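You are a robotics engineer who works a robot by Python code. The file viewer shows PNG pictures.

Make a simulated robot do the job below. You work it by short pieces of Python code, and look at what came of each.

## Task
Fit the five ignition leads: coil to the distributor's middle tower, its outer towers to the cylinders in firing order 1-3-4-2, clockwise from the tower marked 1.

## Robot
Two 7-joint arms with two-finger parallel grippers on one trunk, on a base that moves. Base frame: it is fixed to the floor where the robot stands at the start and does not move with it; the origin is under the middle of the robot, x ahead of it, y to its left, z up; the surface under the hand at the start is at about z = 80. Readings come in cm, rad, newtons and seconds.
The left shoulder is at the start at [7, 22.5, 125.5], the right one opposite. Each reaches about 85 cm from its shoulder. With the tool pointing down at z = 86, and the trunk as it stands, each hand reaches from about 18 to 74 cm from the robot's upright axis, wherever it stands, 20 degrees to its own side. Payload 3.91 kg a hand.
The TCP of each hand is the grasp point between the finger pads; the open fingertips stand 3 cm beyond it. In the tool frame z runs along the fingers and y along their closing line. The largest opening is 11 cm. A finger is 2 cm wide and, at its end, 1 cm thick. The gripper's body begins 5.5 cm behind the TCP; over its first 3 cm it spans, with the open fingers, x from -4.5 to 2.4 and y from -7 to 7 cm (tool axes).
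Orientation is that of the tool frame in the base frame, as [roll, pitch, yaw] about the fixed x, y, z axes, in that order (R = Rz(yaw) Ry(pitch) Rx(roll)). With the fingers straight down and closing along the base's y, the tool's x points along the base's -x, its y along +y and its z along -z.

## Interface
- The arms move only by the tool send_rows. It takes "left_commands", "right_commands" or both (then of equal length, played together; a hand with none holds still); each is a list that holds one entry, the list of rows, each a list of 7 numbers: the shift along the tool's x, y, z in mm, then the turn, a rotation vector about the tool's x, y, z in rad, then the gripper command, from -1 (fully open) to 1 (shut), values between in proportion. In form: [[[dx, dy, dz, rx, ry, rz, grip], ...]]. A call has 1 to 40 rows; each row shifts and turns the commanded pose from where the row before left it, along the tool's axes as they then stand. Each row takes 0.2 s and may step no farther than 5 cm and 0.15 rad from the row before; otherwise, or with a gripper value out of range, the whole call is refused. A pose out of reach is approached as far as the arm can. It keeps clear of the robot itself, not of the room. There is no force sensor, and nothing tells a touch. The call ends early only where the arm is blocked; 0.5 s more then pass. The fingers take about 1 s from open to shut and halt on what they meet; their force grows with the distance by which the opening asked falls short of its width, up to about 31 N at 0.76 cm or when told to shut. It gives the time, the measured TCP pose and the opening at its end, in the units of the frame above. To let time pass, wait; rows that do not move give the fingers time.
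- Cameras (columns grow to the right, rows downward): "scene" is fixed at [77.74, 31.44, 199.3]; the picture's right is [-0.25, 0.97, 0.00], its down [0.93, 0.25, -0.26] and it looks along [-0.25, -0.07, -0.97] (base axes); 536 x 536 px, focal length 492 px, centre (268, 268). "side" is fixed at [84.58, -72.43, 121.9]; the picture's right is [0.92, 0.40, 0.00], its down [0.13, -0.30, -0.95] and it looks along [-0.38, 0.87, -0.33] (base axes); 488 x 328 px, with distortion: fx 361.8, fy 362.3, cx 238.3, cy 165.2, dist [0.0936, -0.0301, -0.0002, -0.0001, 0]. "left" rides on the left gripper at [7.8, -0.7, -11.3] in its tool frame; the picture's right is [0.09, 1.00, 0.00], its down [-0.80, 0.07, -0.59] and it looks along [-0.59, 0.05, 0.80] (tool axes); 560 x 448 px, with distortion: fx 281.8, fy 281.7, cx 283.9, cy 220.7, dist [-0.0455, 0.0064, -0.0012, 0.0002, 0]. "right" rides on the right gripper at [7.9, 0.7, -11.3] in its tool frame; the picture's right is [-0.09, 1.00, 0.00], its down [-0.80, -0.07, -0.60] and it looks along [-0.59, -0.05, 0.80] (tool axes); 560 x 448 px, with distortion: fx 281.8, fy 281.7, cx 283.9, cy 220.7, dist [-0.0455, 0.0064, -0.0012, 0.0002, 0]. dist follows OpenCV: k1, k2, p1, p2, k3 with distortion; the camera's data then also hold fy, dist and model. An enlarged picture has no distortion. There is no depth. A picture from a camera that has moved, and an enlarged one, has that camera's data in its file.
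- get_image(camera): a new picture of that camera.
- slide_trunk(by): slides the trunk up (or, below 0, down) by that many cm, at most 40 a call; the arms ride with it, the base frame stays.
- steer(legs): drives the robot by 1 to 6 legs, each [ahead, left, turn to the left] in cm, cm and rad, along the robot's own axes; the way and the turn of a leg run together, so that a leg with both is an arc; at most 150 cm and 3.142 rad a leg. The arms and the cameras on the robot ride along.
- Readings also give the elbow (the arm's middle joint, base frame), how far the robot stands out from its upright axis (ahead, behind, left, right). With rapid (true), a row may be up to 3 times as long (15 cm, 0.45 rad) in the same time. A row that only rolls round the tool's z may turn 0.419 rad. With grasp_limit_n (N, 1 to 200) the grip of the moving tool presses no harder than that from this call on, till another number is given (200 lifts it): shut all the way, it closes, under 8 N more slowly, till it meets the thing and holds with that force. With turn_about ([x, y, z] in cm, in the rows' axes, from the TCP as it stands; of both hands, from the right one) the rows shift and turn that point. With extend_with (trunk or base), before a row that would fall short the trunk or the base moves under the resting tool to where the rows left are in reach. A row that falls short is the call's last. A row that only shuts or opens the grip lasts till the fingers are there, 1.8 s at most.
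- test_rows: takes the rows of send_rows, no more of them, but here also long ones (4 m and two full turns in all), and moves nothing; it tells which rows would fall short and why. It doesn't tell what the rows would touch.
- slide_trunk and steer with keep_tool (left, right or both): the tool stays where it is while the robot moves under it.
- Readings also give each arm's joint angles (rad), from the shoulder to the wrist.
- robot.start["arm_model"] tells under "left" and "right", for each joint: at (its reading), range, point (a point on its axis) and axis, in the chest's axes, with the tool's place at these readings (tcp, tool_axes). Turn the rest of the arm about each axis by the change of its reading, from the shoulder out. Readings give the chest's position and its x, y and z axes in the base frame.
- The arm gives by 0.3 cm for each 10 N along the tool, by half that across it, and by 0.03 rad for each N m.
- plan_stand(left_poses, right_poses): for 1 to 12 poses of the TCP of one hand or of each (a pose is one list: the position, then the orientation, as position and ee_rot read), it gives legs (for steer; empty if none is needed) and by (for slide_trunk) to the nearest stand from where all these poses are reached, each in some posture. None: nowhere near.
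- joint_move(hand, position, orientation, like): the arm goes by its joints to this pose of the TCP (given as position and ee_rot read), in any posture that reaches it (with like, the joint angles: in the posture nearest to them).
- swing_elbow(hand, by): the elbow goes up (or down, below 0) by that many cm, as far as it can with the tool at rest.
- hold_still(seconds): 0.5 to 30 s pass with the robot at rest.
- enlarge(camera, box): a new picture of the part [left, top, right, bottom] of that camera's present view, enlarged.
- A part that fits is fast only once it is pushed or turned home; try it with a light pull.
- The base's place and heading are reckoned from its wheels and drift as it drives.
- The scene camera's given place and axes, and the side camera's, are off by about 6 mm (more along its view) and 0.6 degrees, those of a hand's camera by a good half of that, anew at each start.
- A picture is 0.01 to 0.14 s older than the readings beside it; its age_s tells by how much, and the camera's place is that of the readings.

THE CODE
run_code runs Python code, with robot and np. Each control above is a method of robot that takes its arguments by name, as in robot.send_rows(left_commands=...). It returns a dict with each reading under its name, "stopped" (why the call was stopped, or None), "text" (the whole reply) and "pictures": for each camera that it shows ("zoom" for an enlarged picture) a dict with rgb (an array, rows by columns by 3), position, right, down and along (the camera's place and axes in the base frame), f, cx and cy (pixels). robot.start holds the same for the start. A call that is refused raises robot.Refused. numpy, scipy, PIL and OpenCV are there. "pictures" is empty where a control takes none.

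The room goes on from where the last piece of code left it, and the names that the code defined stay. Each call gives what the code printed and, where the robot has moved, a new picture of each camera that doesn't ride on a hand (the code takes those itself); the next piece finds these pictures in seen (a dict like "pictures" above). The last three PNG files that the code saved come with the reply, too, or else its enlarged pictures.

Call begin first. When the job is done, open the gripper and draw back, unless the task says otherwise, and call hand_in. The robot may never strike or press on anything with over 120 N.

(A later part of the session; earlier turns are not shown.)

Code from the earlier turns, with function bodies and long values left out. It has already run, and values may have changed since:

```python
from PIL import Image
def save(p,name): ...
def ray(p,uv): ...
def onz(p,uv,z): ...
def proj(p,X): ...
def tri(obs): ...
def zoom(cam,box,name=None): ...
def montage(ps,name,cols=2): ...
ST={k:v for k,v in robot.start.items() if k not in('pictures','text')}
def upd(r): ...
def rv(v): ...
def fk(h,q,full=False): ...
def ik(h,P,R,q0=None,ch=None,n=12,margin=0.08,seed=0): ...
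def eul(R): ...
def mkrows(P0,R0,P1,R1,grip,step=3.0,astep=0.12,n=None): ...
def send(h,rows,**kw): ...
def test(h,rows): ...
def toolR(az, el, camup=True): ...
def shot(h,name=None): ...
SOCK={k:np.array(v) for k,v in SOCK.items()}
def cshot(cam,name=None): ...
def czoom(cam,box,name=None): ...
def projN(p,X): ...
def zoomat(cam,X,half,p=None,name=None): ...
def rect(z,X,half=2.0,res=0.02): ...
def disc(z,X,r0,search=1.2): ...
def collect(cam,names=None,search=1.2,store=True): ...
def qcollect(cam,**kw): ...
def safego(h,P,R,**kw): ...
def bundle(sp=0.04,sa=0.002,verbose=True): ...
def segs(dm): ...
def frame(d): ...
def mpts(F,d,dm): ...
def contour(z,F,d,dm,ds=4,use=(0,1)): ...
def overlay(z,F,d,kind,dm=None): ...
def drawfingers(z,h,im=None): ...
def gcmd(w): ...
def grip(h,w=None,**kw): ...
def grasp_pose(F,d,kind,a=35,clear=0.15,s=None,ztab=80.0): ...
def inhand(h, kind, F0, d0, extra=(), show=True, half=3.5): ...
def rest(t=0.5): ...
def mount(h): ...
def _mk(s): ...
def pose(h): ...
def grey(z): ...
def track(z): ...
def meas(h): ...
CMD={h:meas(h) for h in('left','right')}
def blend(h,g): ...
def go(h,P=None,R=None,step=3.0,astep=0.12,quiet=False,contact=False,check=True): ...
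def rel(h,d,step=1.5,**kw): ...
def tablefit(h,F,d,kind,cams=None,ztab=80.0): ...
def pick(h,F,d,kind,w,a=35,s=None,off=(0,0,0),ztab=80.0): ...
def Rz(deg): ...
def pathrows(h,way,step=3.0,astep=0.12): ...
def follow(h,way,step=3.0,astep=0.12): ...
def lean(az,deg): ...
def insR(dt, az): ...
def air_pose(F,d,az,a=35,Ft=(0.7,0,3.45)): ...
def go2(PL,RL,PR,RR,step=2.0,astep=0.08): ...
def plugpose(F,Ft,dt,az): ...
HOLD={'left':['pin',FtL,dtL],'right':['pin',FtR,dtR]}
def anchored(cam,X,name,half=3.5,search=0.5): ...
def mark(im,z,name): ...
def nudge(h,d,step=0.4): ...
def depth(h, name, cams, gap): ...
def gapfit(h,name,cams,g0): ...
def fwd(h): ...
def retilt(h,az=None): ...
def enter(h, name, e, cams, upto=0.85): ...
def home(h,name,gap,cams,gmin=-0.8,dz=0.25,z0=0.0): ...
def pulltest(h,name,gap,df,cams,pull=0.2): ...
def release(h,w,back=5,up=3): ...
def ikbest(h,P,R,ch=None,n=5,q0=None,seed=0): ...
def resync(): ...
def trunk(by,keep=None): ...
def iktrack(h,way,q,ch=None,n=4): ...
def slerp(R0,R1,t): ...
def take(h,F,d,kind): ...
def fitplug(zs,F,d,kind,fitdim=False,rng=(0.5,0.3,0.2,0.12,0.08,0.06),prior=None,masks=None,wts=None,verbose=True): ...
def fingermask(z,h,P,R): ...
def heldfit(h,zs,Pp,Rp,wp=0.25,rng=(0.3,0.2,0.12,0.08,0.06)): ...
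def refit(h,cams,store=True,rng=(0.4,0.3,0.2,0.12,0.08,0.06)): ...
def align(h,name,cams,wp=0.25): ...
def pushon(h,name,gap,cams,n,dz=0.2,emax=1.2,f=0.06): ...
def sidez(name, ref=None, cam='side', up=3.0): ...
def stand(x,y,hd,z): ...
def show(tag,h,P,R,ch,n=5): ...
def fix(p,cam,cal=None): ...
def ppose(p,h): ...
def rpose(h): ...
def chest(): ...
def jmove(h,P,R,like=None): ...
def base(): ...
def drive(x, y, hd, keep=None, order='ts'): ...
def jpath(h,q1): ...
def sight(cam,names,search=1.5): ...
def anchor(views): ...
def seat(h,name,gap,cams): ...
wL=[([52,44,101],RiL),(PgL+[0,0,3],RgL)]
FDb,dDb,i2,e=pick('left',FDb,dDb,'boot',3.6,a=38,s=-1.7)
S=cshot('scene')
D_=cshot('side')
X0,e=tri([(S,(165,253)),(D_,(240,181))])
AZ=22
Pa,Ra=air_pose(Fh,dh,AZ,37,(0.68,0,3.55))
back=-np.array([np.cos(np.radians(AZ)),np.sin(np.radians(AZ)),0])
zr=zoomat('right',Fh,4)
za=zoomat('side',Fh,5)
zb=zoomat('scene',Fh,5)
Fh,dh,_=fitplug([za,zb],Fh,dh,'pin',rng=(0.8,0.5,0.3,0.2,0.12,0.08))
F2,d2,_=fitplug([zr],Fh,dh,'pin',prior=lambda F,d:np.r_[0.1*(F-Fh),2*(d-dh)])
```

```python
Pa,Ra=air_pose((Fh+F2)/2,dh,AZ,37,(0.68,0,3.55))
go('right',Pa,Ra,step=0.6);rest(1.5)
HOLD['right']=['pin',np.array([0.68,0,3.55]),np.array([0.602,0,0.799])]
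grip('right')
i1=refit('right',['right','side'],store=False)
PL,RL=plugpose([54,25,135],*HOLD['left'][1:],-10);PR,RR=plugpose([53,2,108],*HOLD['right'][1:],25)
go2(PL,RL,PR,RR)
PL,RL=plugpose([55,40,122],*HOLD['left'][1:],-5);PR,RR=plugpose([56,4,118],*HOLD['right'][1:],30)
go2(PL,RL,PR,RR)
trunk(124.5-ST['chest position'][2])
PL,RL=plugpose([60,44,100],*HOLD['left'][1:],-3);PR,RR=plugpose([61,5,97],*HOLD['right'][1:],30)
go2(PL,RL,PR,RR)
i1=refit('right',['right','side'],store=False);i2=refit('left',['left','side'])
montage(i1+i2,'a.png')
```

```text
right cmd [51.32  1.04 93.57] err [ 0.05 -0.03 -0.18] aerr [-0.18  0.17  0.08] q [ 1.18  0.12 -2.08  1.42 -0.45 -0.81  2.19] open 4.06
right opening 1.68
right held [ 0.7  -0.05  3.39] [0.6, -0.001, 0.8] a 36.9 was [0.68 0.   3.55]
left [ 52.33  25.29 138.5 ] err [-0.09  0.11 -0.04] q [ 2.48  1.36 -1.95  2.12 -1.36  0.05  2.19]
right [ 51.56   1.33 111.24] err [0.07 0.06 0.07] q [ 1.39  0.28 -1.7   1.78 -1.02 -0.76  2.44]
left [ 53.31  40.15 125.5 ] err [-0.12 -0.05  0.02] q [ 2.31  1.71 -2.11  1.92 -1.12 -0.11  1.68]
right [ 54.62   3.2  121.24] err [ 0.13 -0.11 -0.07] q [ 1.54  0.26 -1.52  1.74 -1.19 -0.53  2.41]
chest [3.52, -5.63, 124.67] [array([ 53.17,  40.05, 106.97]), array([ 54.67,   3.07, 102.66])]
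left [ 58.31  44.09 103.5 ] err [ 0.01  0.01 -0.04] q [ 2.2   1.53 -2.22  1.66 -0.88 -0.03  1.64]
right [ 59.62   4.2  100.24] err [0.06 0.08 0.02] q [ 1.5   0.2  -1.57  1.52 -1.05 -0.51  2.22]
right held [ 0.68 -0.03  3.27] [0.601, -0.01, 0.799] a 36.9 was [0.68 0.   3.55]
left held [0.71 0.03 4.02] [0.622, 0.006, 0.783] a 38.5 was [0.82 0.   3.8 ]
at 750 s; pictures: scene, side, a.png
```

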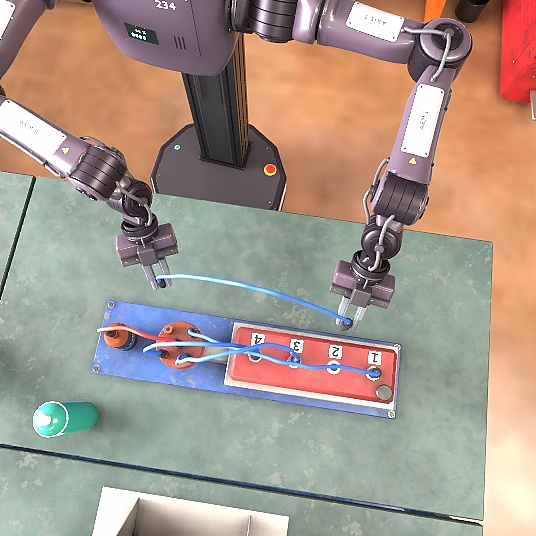

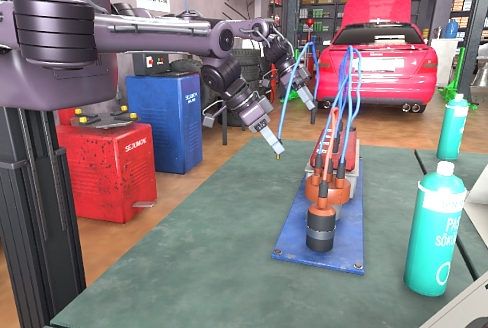

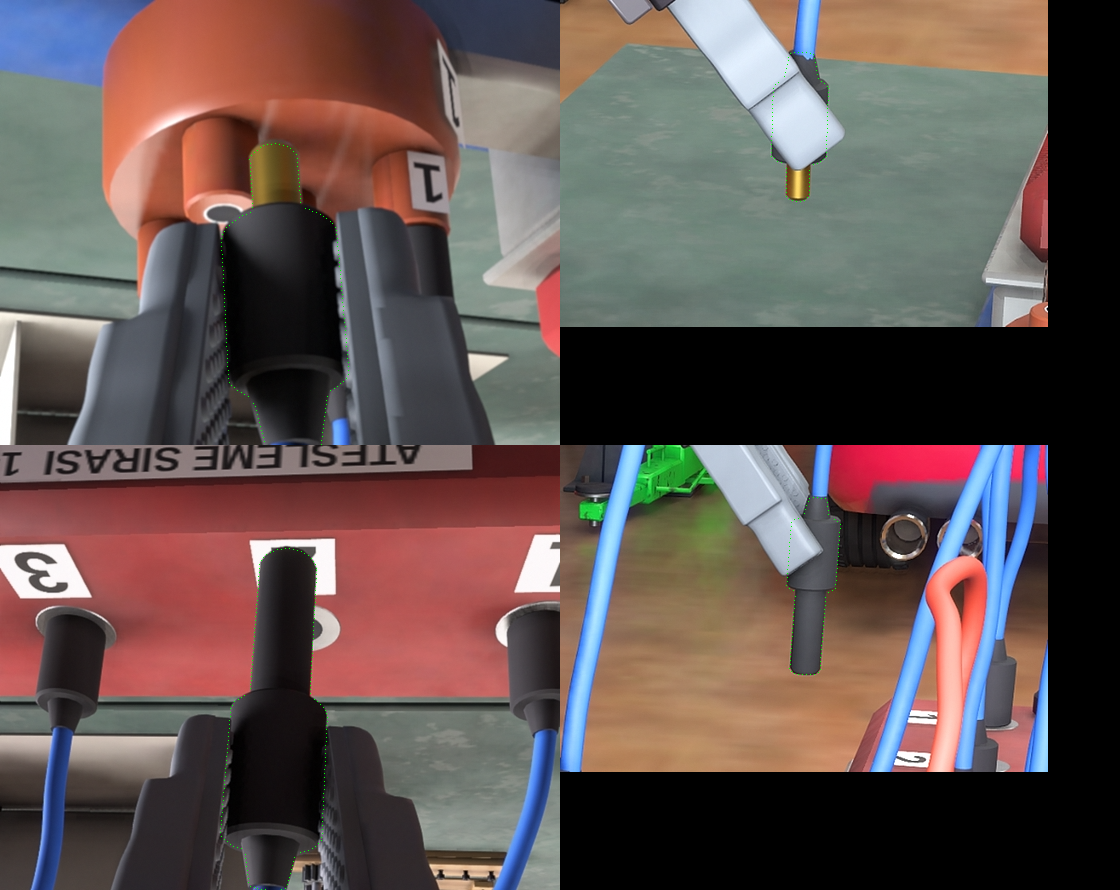

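```python
HOLD['right']=['pin',np.array([0.69,0,3.42]),np.array([0.601,0,0.799])];H=HOLD['right'][1:]
follow('right',[plugpose(SOCK['t2']+[-2,-1,4],*H,30),plugpose(SOCK['t2']+[0,0,3.5],*H,30),plugpose(SOCK['t2']+[0,0,2.5],*H,30)],step=0.8);rest()
e,d,i1=align('right','t2',['right','side'])
nudge('right',[-e[0],-e[1],0.85-e[2]])
e,d,i2=align('right','t2',['right','side'])
montage(i1+i2,'a.png')
```

```text
right cmd [66.05  5.99 99.31] err [ 0.07 -0.04  0.01] aerr [ 0.18 -0.03  0.04] q [ 1.52  0.07 -1.62  1.19 -0.94 -0.37  2.06] open 1.67
right cmd [68.05  6.99 98.81] err [ 0.09  0.13 -0.07] aerr [ 0.15 -0.07 -0.03] q [ 1.51 -0.01 -1.63  1.05 -0.91 -0.33  2.  ] open 1.67
right cmd [68.05  6.99 97.81] err [-0.01 -0.03  0.12] aerr [ 0.16 -0.06  0.  ] q [ 1.5  -0.   -1.64  1.05 -0.89 -0.34  1.99] open 1.67
   right disc shift [ 0.06 -0.06  0.03] r 0.43 e 0.003 
   side disc shift [ 0.01  0.   -0.  ] r 0.42 e 0.021 
right t2 tip-socket [-0.04 -0.11  1.28] tilt deg [-0.35 -0.44] | hand-cam only [ 0.   -0.06  1.24] | cmd [ 0.   -0.01  1.13] | in hand [ 0.71 -0.02  3.36] [ 0.61 -0.    0.79]
   right disc shift [ 0.14 -0.09  0.12] r 0.42 e 0.003 
   side disc shift [0. 0. 0.] r 0.42 e 0.022 
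right t2 tip-socket [-0.04  0.05  0.91] tilt deg [-0.35 -0.66] | hand-cam only [0.02 0.11 0.86] | cmd [0.04 0.1  0.71] | in hand [ 0.71 -0.02  3.34] [ 0.61 -0.    0.79]
at 757 s; pictures: scene, side, a.png
```

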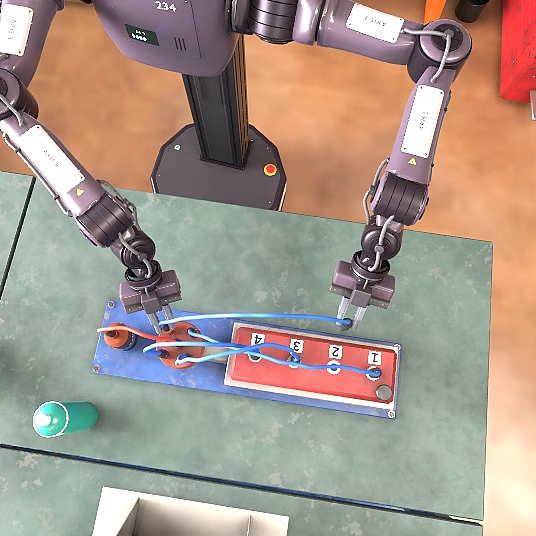

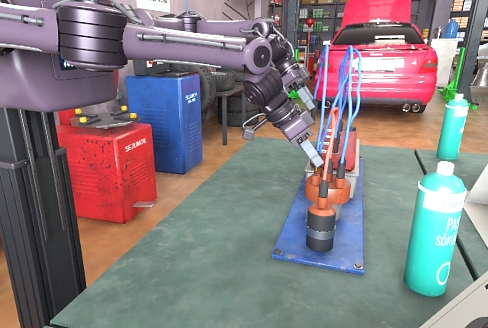

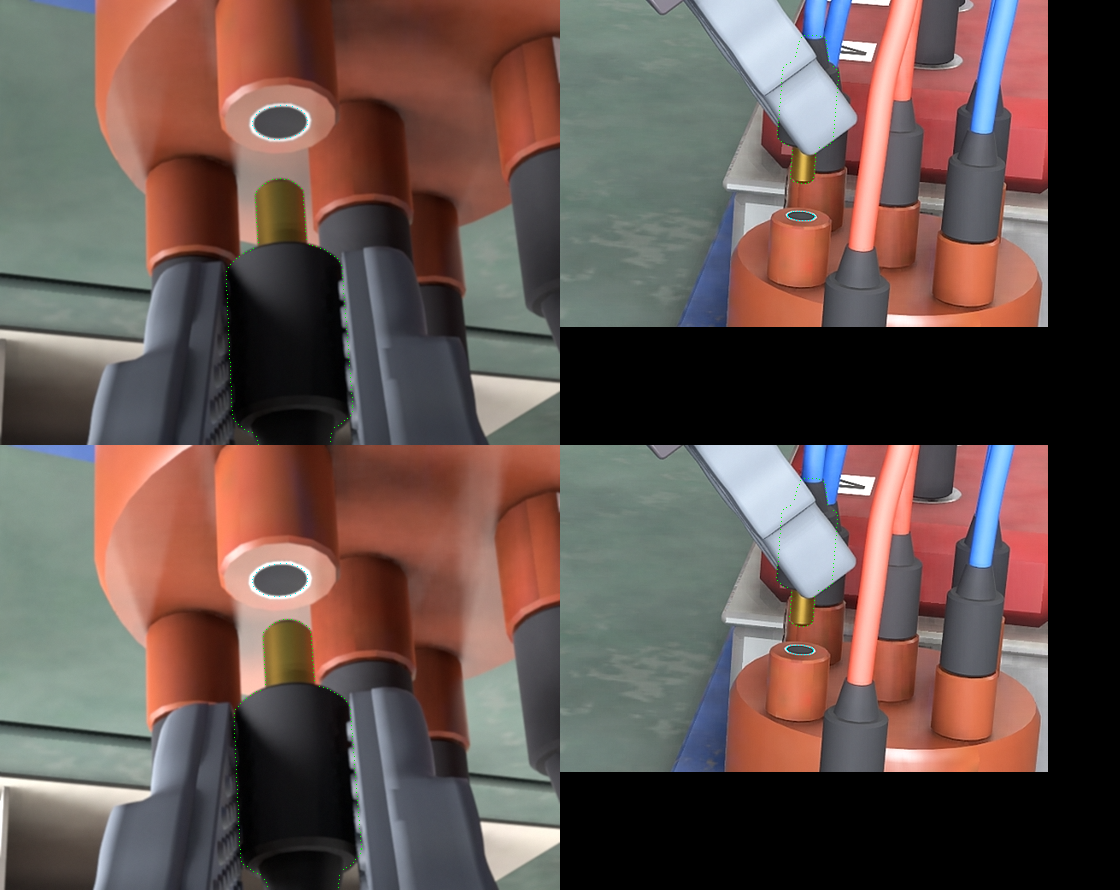

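```python
gap,i3=enter('right','t2',e,['right','side'])
if gap<0.9:
    gap,df,ims=home('right','t2',gap,['right','side'],z0=0.1);i3+=ims
montage(i3,'a.png')
```

```text
gap cmd 1.30 err [-0.17  0.02  0.11]
gap cmd 1.05 err [-0.17  0.06  0.27]
gap cmd 0.85 err [-0.05  0.    0.22]
gap cmd 0.60 err [-0.03  0.03  0.24] true gap 0.74 1.67
gap cmd 0.35 err [-0.05  0.    0.38] true gap 0.63 1.67
gap cmd 0.10 err [-0.14 -0.01  0.58] true gap 0.58 1.67
gap cmd -0.15 err [-0.15 -0.04  0.73] true gap 0.48 1.67
gap cmd -0.40 err [-0.21 -0.13  0.57] true gap 0.07 1.67
at 766 s; pictures: scene, side, a.png
```

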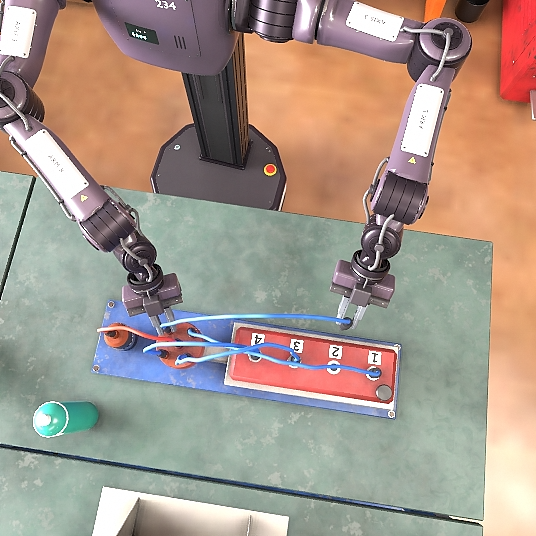

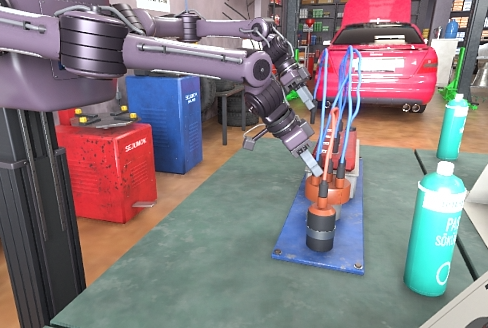

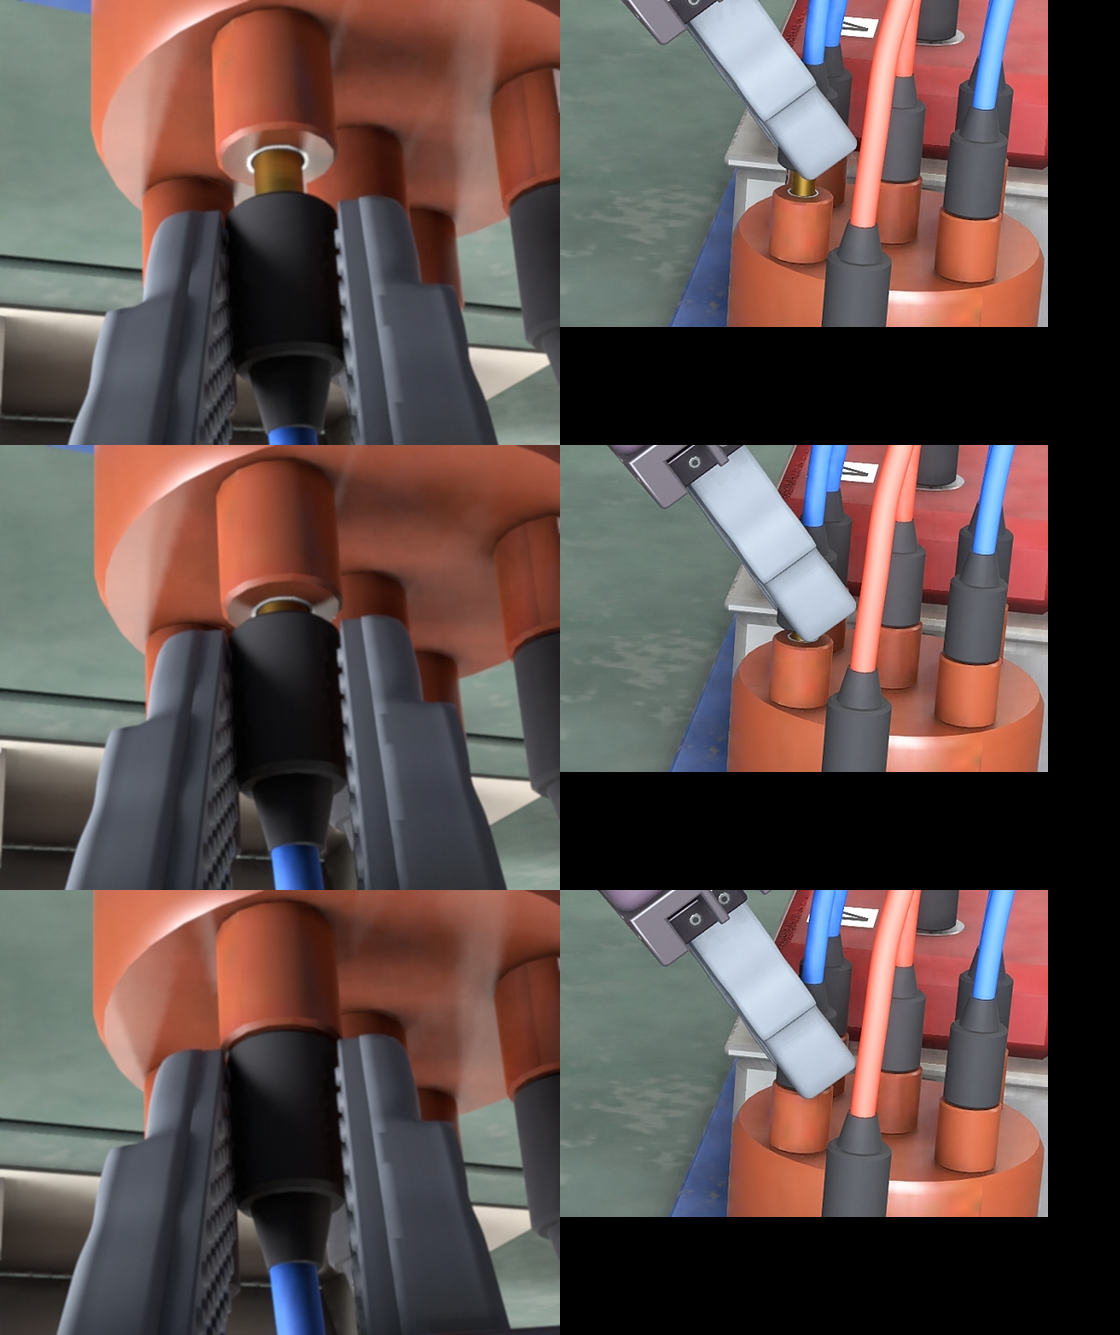

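```python
er=nudge('right',[0,0,-0.22]);gap-=0.22;print(gap,er)
i1=pulltest('right','t2',gap,df,['right','side'])
release('right',2.8,9,3)
go('right',[52,-8,102])
H=HOLD['left'][1:]
follow('left',[plugpose(SOCK['c2']+[-5,-0.3,6.2],*H,3),plugpose(SOCK['c2']+[0,0,5.9],*H,3),plugpose(SOCK['c2']+[0,0,5.4],*H,3)],step=0.8);rest()
e,d,i2=align('left','c2',['left','side','scene'])
montage(i1+i2+[zoomat('scene',[70,35,105],22)],'a.png')
```

```text
-0.62 [-0.21 -0.12  0.77]
pull [-0.06 -0.04 -0.01]
neutral [-0.06 -0.05  0.2 ]
right opening 2.86
right cmd [60.31  2.53 98.13] err [ 0.13 -0.08  0.19] aerr [-0.12  0.12 -0.09] q [ 1.49  0.25 -1.6   1.53 -1.   -0.49  2.17] open 2.86
right cmd [ 52.  -8. 102.] err [ 0.04 -0.14  0.14] aerr [-0.08 -0.   -0.04] q [ 1.55  0.65 -1.54  2.07 -1.15 -0.5   2.34] open 2.86
left cmd [ 61.32  44.05 102.03] err [-0.02 -0.06 -0.  ] aerr [-0.1  -0.25  0.31] q [ 2.08  1.42 -2.19  1.59 -0.8  -0.08  1.78] open 1.93
left cmd [ 66.32  44.35 101.73] err [ 0.09  0.14 -0.04] aerr [-0.29 -0.03 -0.08] q [ 1.92  1.23 -2.12  1.38 -0.72 -0.    1.81] open 1.93
left cmd [ 66.32  44.35 101.23] err [-0.06  0.04 -0.04] aerr [-0.23 -0.06  0.  ] q [ 1.91  1.24 -2.12  1.39 -0.71 -0.01  1.81] open 1.93
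   left disc shift [0.06 0.02 0.07] r 0.81 e 0.003 
   side disc shift [-0.33 -0.05 -0.01] r 0.69 e 0.139 BAD
   scene disc shift [-0.11 -0.08  0.  ] r 0.72 e 0.131 BAD
left c2 tip-socket [-0.03  0.07  1.41] tilt deg [0.22 0.16] | hand-cam only [-0.08  0.07  1.48] | cmd [-0.02  0.02  1.49] | in hand [0.72 0.03 4.1 ] [ 0.62 -0.    0.78]
at 780 s; pictures: scene, side, a.png
```

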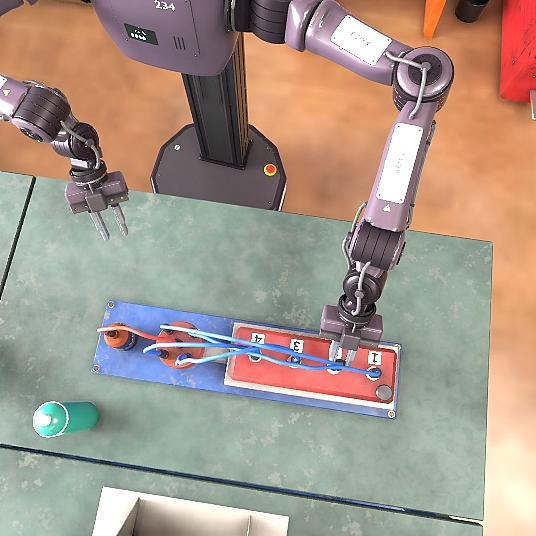

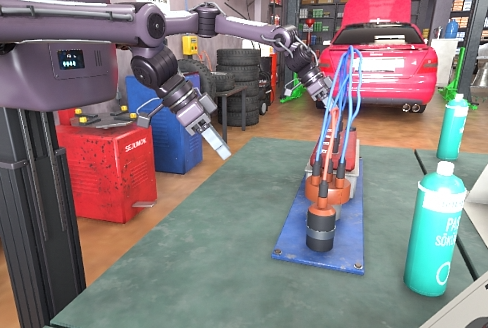

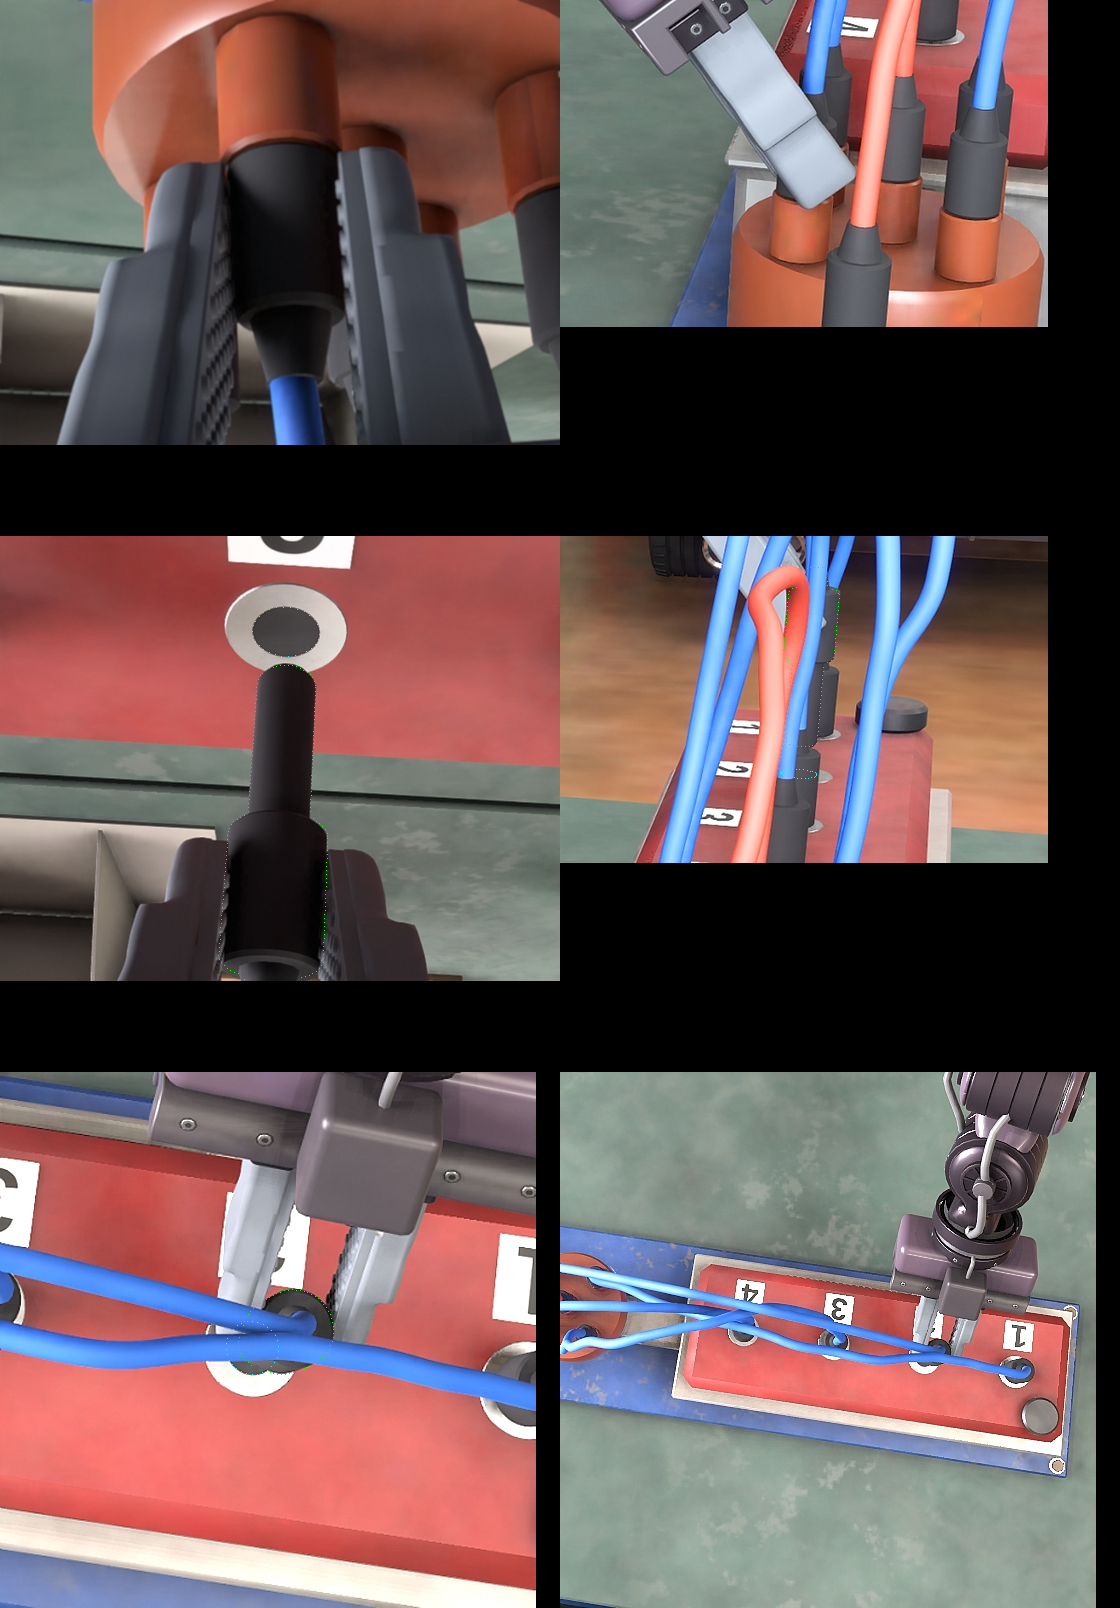

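```python
print(e, CMD['left'])
gap,i3=enter('left','c2',e,['left','side'],upto=1.9)
print('gap',gap)
if gap<2.0:
    gap,df,ims=seat('left','c2',gap,['left','side']); i3+=ims
print(gap)
montage(i3,'a.png')
```

```text
[-0.03  0.07  1.41] (array([ 66.3 ,  44.36, 101.22]), array([[-0.78, -0.05,  0.62],
       [-0.04,  1.  ,  0.03],
       [-0.62,  0.  , -0.78]]))
gap cmd 3.80 err [ 0.1  -0.02 -0.16]
gap cmd 3.55 err [ 0.01  0.04 -0.15]
gap cmd 3.00 err [ 0.01  0.04 -0.  ]
gap cmd 2.45 err [0.04 0.05 0.08]
gap cmd 1.90 err [-0.06 -0.03  0.39]
resisted
gap 1.9
gap cmd 1.50 err [0.   0.13 0.14] true gap 1.64 1.93
gap cmd 1.20 err [-0.05  0.1   0.33] true gap 1.53 1.93
gap cmd 0.90 err [-0.15  0.14  0.58] true gap 1.48 1.93
gap cmd 0.60 err [-0.18  0.06  0.49] true gap 1.09 1.93
gap cmd 0.30 err [-0.22  0.05  0.46] true gap 0.76 1.93
gap cmd 0.00 err [-0.31  0.13  0.41] true gap 0.41 1.93
gap cmd -0.25 err [-0.17  0.02  0.42] true gap 0.17 1.93
gap cmd -0.45 err [-0.08  0.15  0.59] true gap 0.14 1.93
gap cmd -0.65 err [-0.22  0.05  0.56] true gap -0.09 1.93
gap cmd -0.85 err [-0.23  0.04  0.76] true gap -0.09 1.93
-0.85
at 798 s; pictures: scene, side, a.png
```

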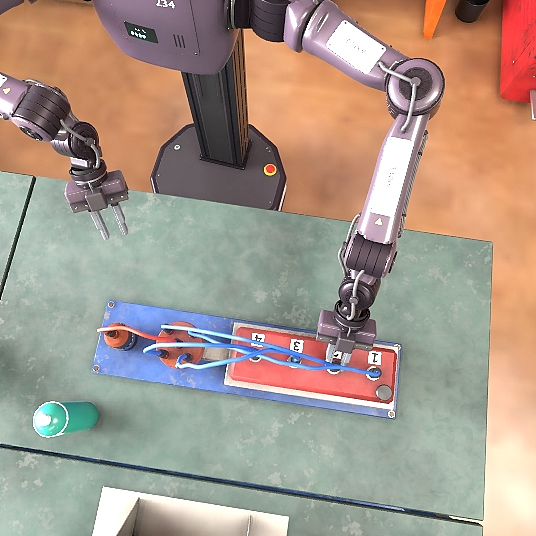

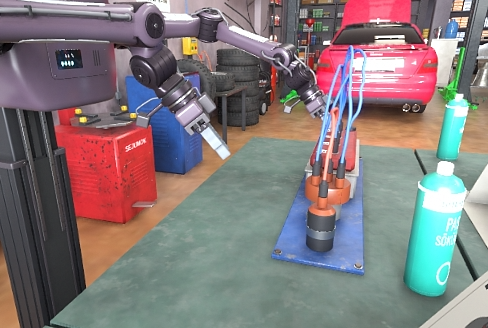

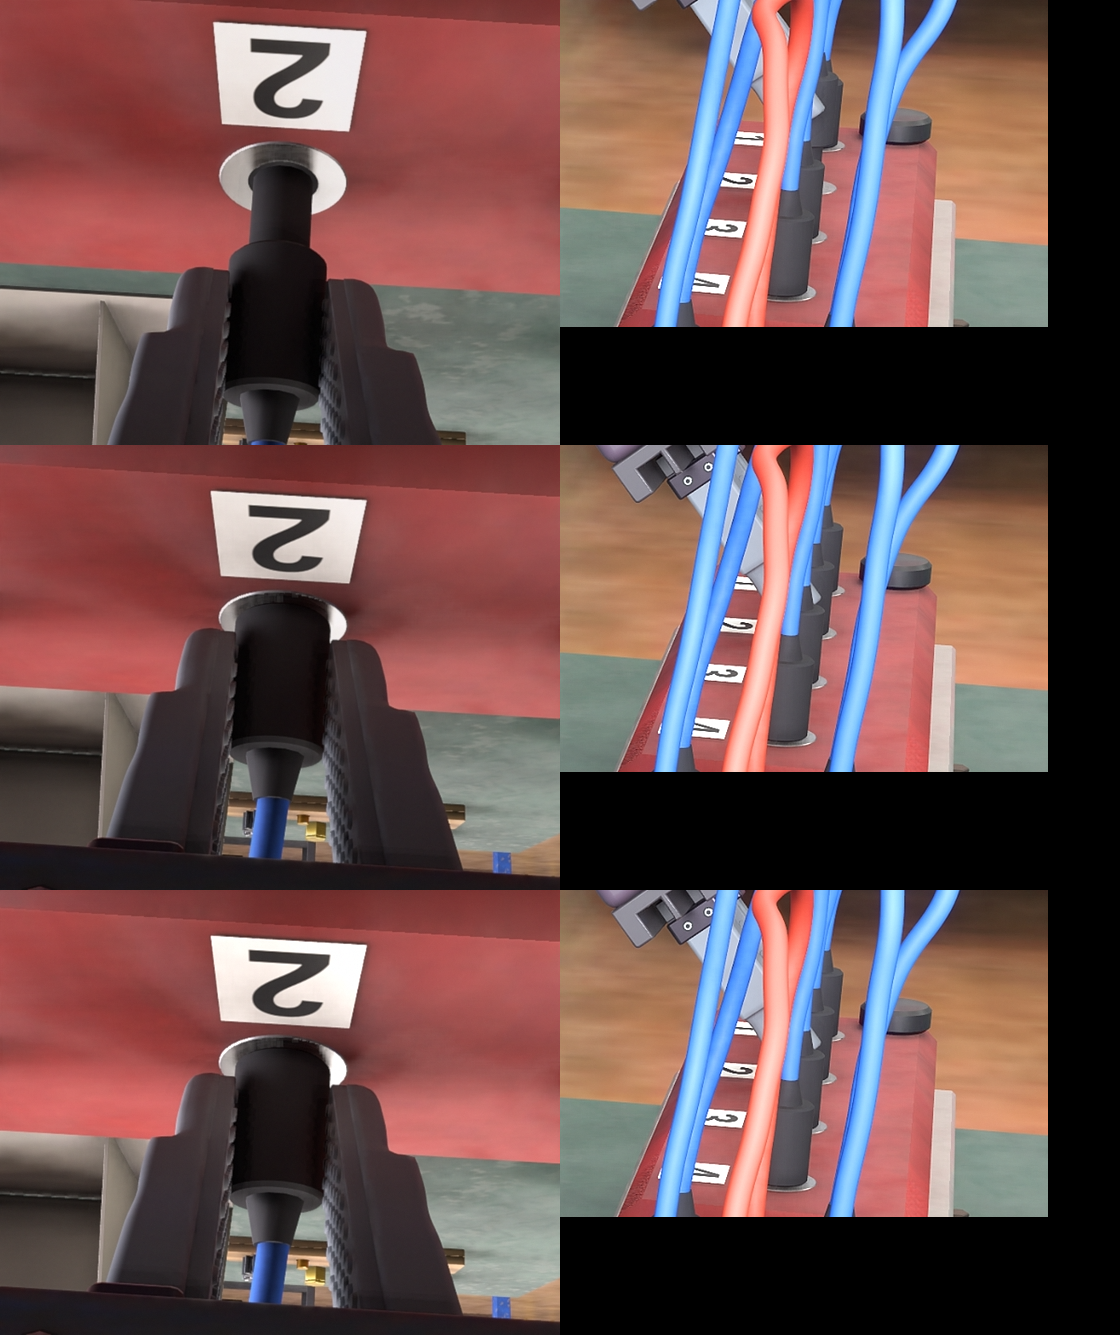

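```python
import inspect
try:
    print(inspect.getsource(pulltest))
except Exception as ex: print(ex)
r=pulltest('left','c2',gap+0.08,df,['left','side'],pull=0.2)
print(type(r))
try:
    montage(r,'a.png')
except Exception as ex: print(ex)
```

```text
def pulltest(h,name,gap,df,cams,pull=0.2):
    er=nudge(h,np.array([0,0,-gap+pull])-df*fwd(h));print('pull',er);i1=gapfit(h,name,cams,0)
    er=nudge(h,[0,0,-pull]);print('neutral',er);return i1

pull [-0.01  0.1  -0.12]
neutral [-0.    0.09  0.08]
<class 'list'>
at 800 s; pictures: scene, side, a.png
```

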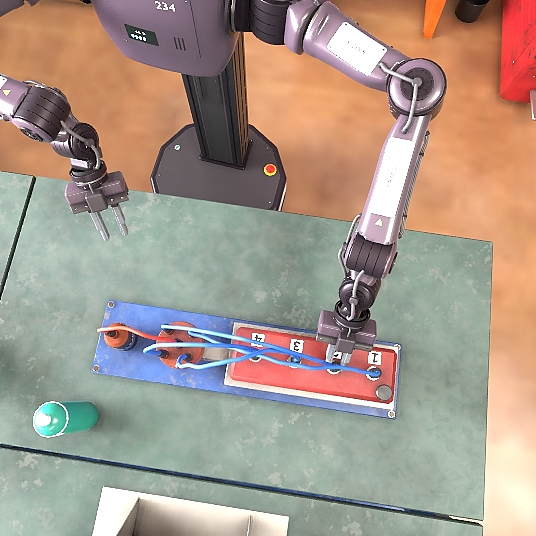

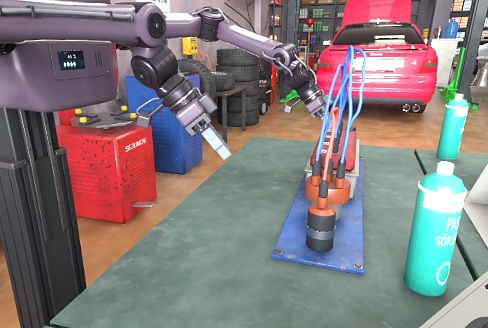

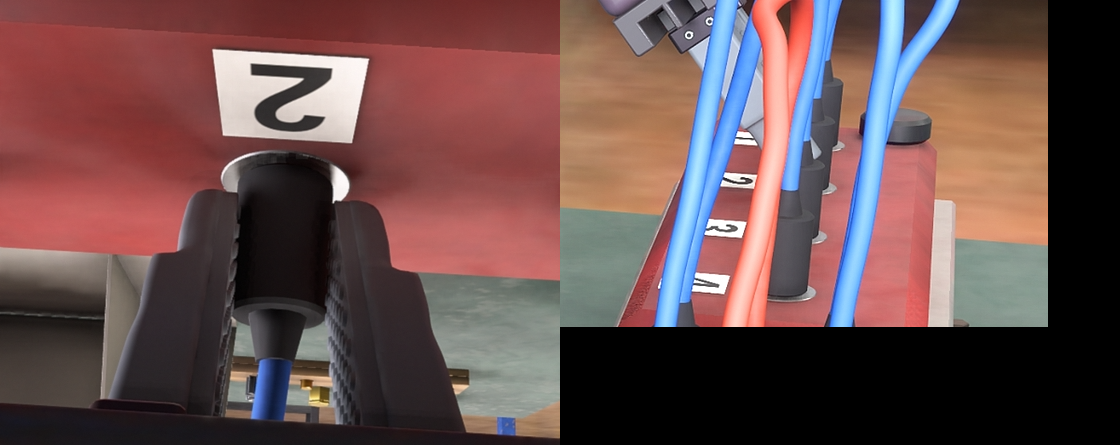

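```python
print(nudge('left',[0,0,-0.35]));print(nudge('left',[0,0,-0.35]));print(nudge('left',[0,0,0.6]))
release('left',3.6,10,2)
go('left',[50,44,103])
print(CMD)
ims=[]
for n in ['c1','c2','c3']:
    try:
        ims.append(zoomat('left',np.array(SOCK[n])+[0,0,2],4))
    except Exception as ex: print(n,ex)
print([type(i) for i in ims])
```

```text
[0.02 0.1  0.37]
[0.05 0.06 0.74]
[0.07 0.04 0.12]
left opening 3.62
left cmd [56.35 43.74 97.73] err [-0.07  0.09  0.08] aerr [ 0.18 -0.06 -0.  ] q [ 1.93  1.59 -2.12  1.75 -0.72 -0.16  1.71] open 3.62
left cmd [ 50.  44. 103.] err [ 0.1  -0.09 -0.14] aerr [ 0.13 -0.03 -0.  ] q [ 1.99  1.84 -1.93  1.95 -0.98 -0.18  1.67] open 3.62
{'left': (array([ 50.06,  43.95, 102.92]), array([[-0.78, -0.05,  0.62],
       [-0.04,  1.  ,  0.03],
       [-0.62, -0.  , -0.78]])), 'right': (array([ 52.02,  -8.09, 102.08]), array([[-0.69, -0.5 ,  0.52],
       [-0.4 ,  0.86,  0.3 ],
       [-0.6 ,  0.  , -0.8 ]]))}
[<class 'dict'>, <class 'dict'>, <class 'dict'>]
at 809 s; pictures: scene, side, 2613_zoom.png, 2615_zoom.png, 2617_zoom.png
```

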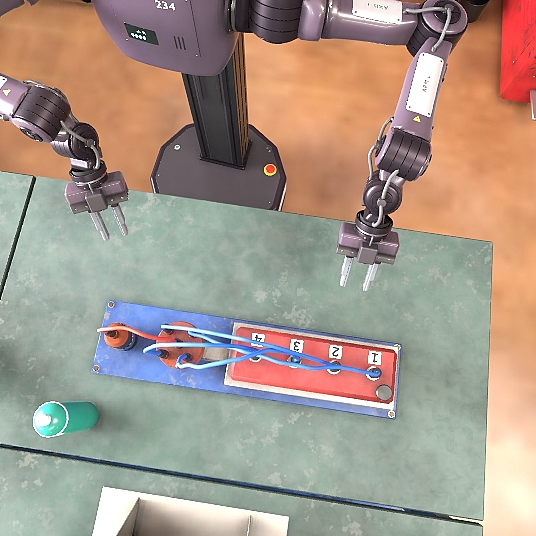

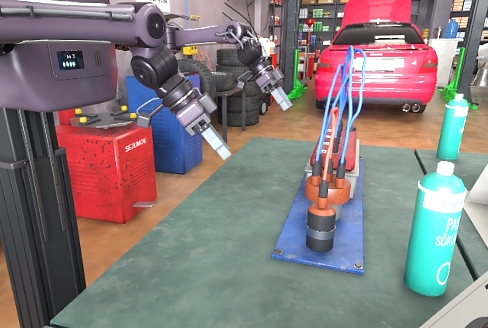

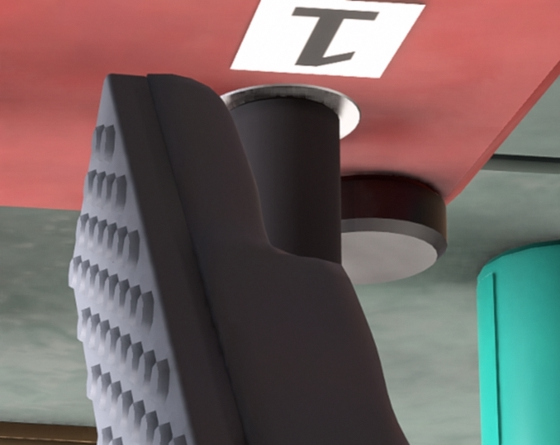

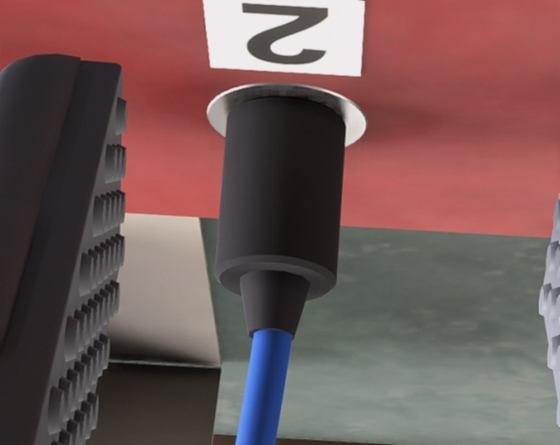

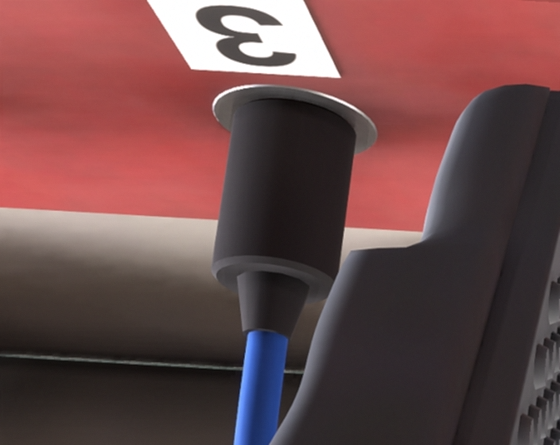

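```python
grip('left',11);grip('right',11)
def rot180(p): return np.ascontiguousarray(p['rgb'][::-1,::-1])
ims=[]
for n,y in [('c1',None),('c2',None),('c3',None),('c4',None)]:
    S=np.array(SOCK[n])
    go('left',[52,S[1]-0.5,101],quiet=True)
    ims.append(rot180(zoomat('left',S+[0,0,2],4)))
montage(ims,'a.png')
p=cshot('left');Image.fromarray(rot180(p)).save('b.png')
p=cshot('right');Image.fromarray(rot180(p)).save('c.png')
print(SOCK)
```

```text
left opening 11.01
right opening 10.98
{'coil': array([73.24, -3.73, 92.15]), 'mid': array([71.76, 10.7 , 92.17]), 't2': array([69.35,  7.74, 92.16]), 't1': array([68.8 , 13.11, 92.17]), 't3': array([74.16, 13.66, 92.18]), 't4': array([74.72,  8.29, 92.17]), 'c4': array([70.02, 27.61, 92.19]), 'c3': array([69.15, 36.05, 92.21]), 'c2': array([68.27, 44.48, 92.24]), 'c1': array([67.4 , 52.92, 92.25])}
at 817 s; pictures: scene, side, a.png, b.png, c.png
```

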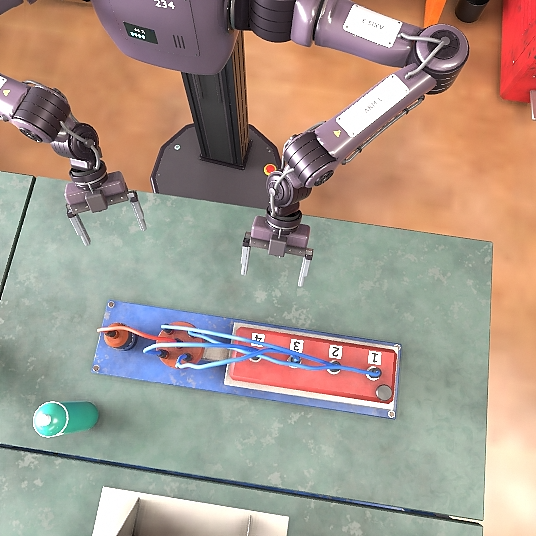

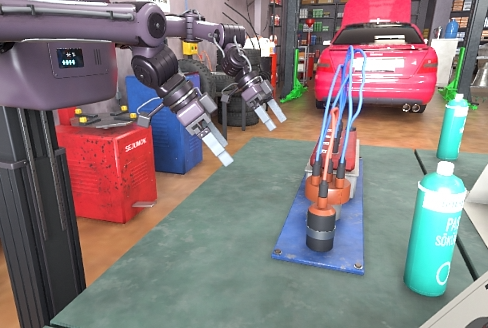

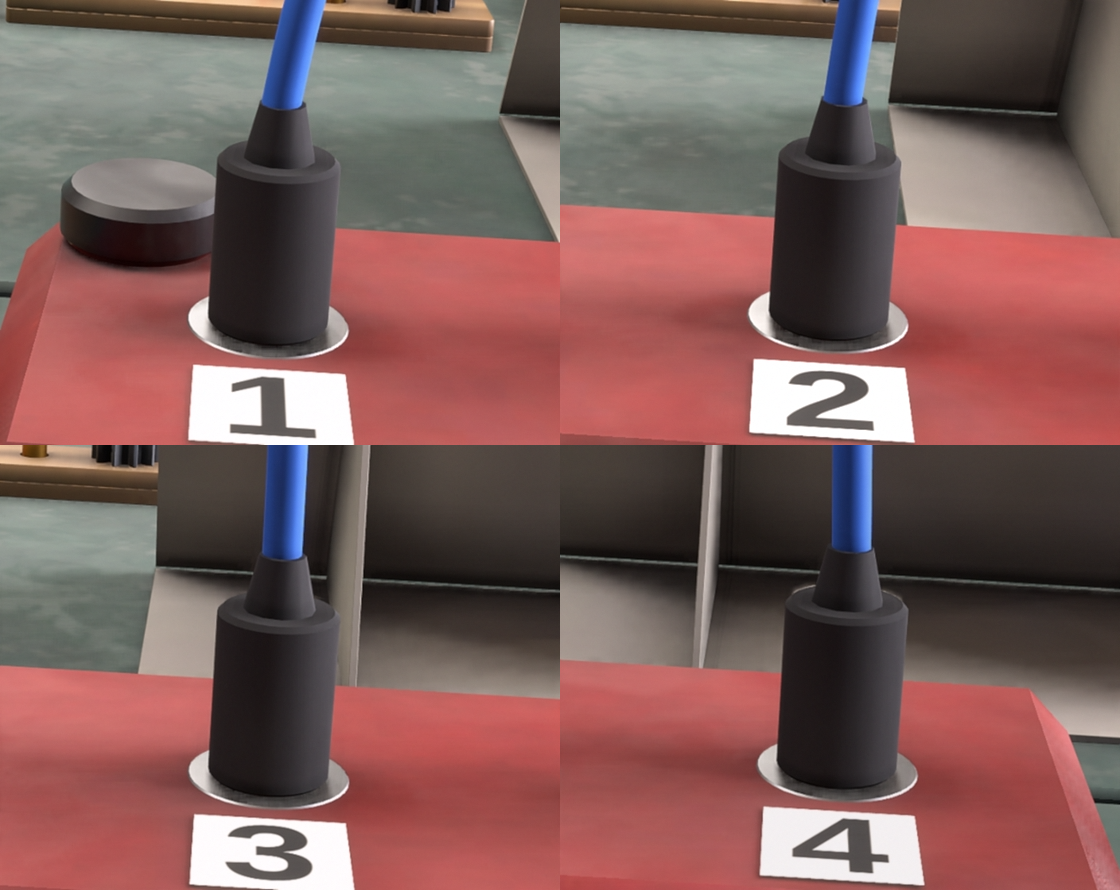

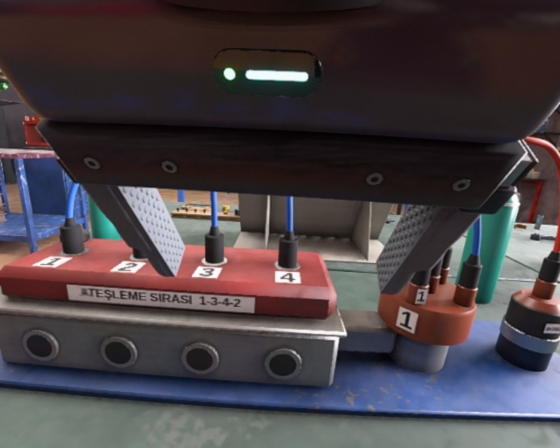

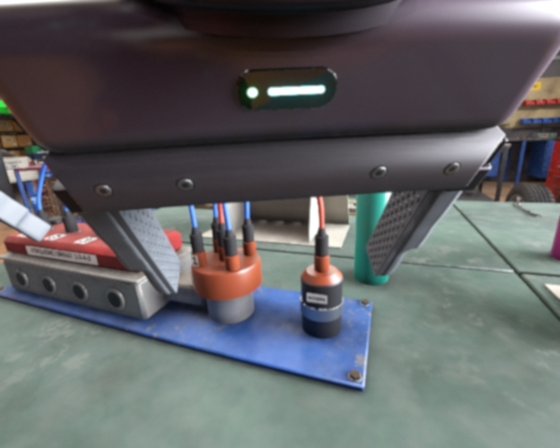

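```python
go('left',[53,14,101],quiet=True)
go('right',[53,-9,101],quiet=True)
M=np.array(SOCK['mid'])
a=rot180(zoomat('left',M+[0,0,1],6)); b=rot180(zoomat('right',M+[0,0,1],6)); c=rot180(zoomat('right',np.array(SOCK['coil'])+[0,0,1],4))
d=zoomat('side',M+[0,-4,1],7)['rgb']
montage([a,b,c,d],'a.png')
s=czoom('scene',[90,290,250,400]);s2=czoom('scene',[130,270,400,420])
montage([s,s2],'b.png')
```

```text
at 820 s; pictures: scene, side, a.png, b.png
```

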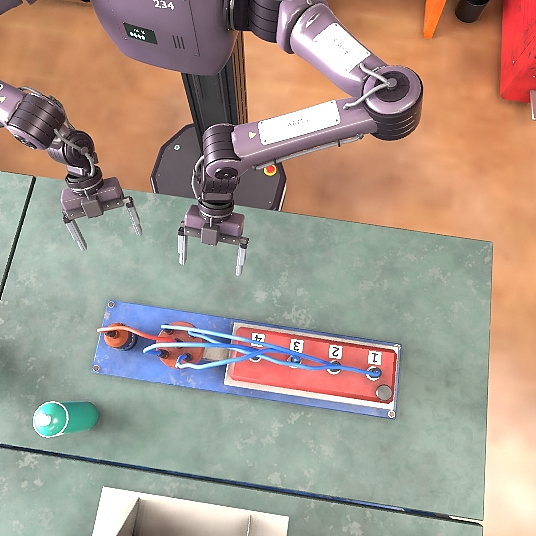

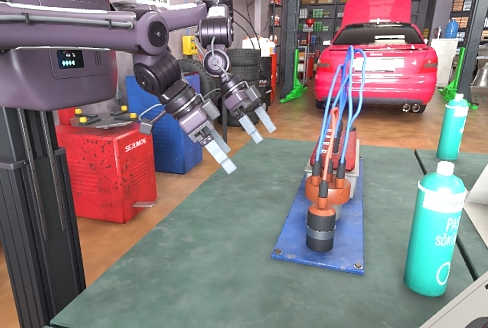

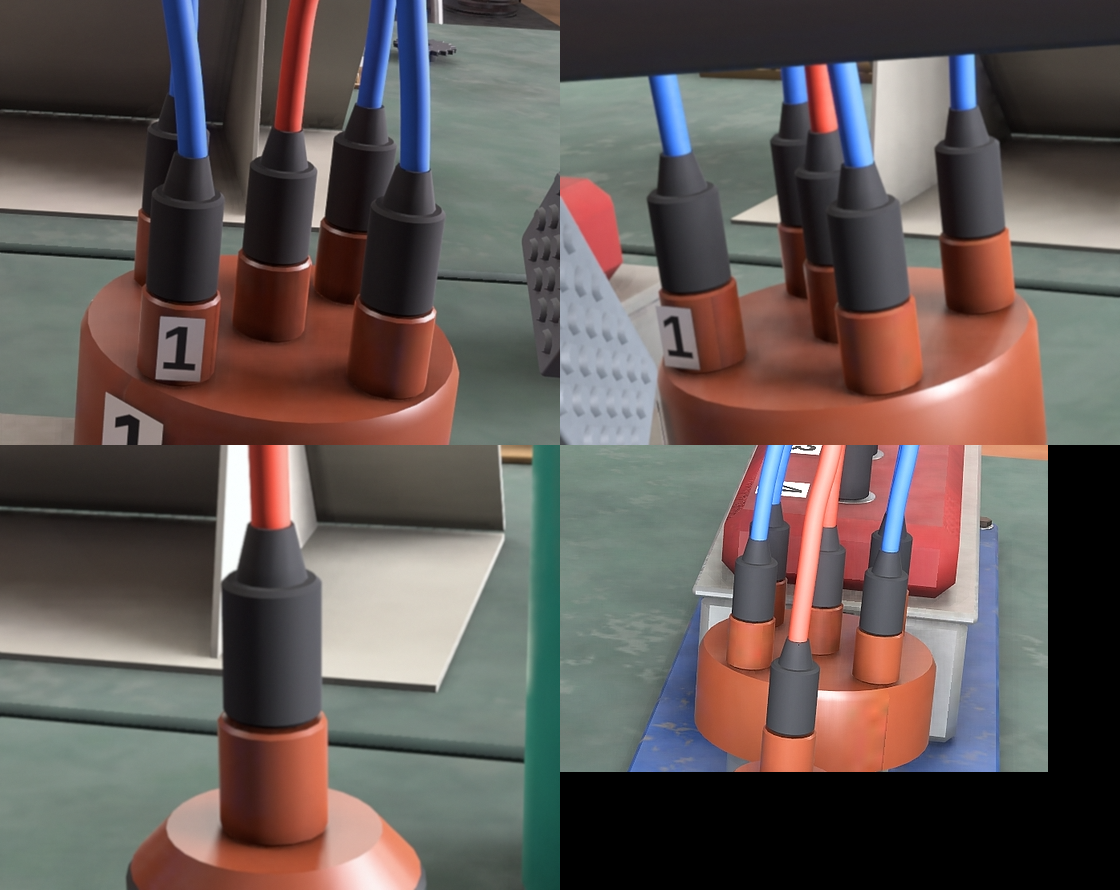

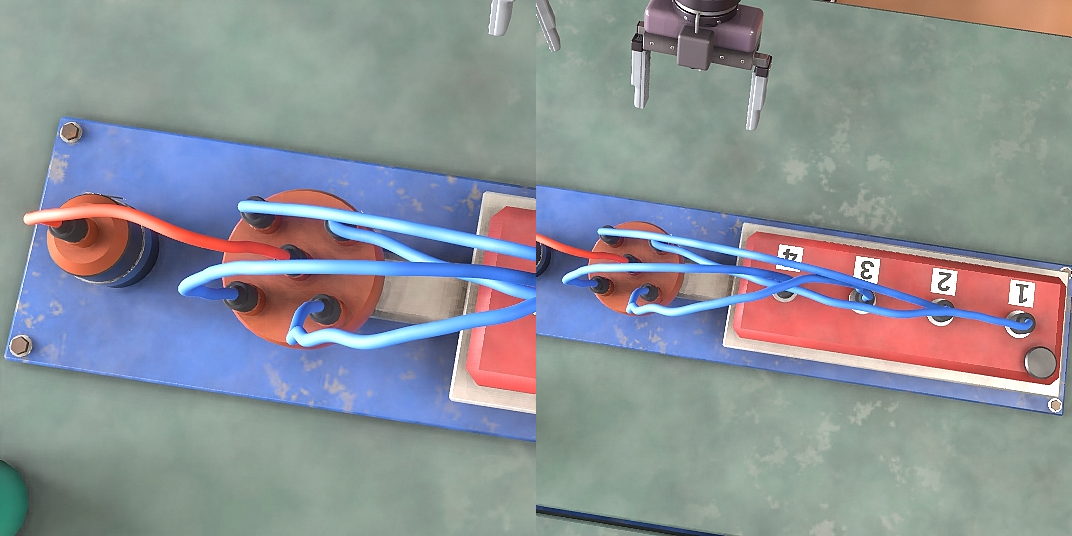

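```python
ims=[]
for n in ['t2','t4','coil','mid']:
    ims.append(zoomat('side',np.array(SOCK[n])+[0,0,1.2],2.2)['rgb'])
montage(ims,'a.png')
go('left',[55,12,100.5],quiet=True)
ims=[]
for n in ['t1','t2','mid','t4']:
    ims.append(rot180(zoomat('left',np.array(SOCK[n])+[0,0,1.2],2.5)))
montage(ims,'b.png')
print(HOLD)
```

```text
{'left': ['boot', array([0.71, 0.03, 4.02]), array([0.62, 0.  , 0.78])], 'right': ['pin', array([0.69, 0.  , 3.42]), array([0.6, 0. , 0.8])]}
at 821 s; pictures: scene, side, a.png, b.png
```

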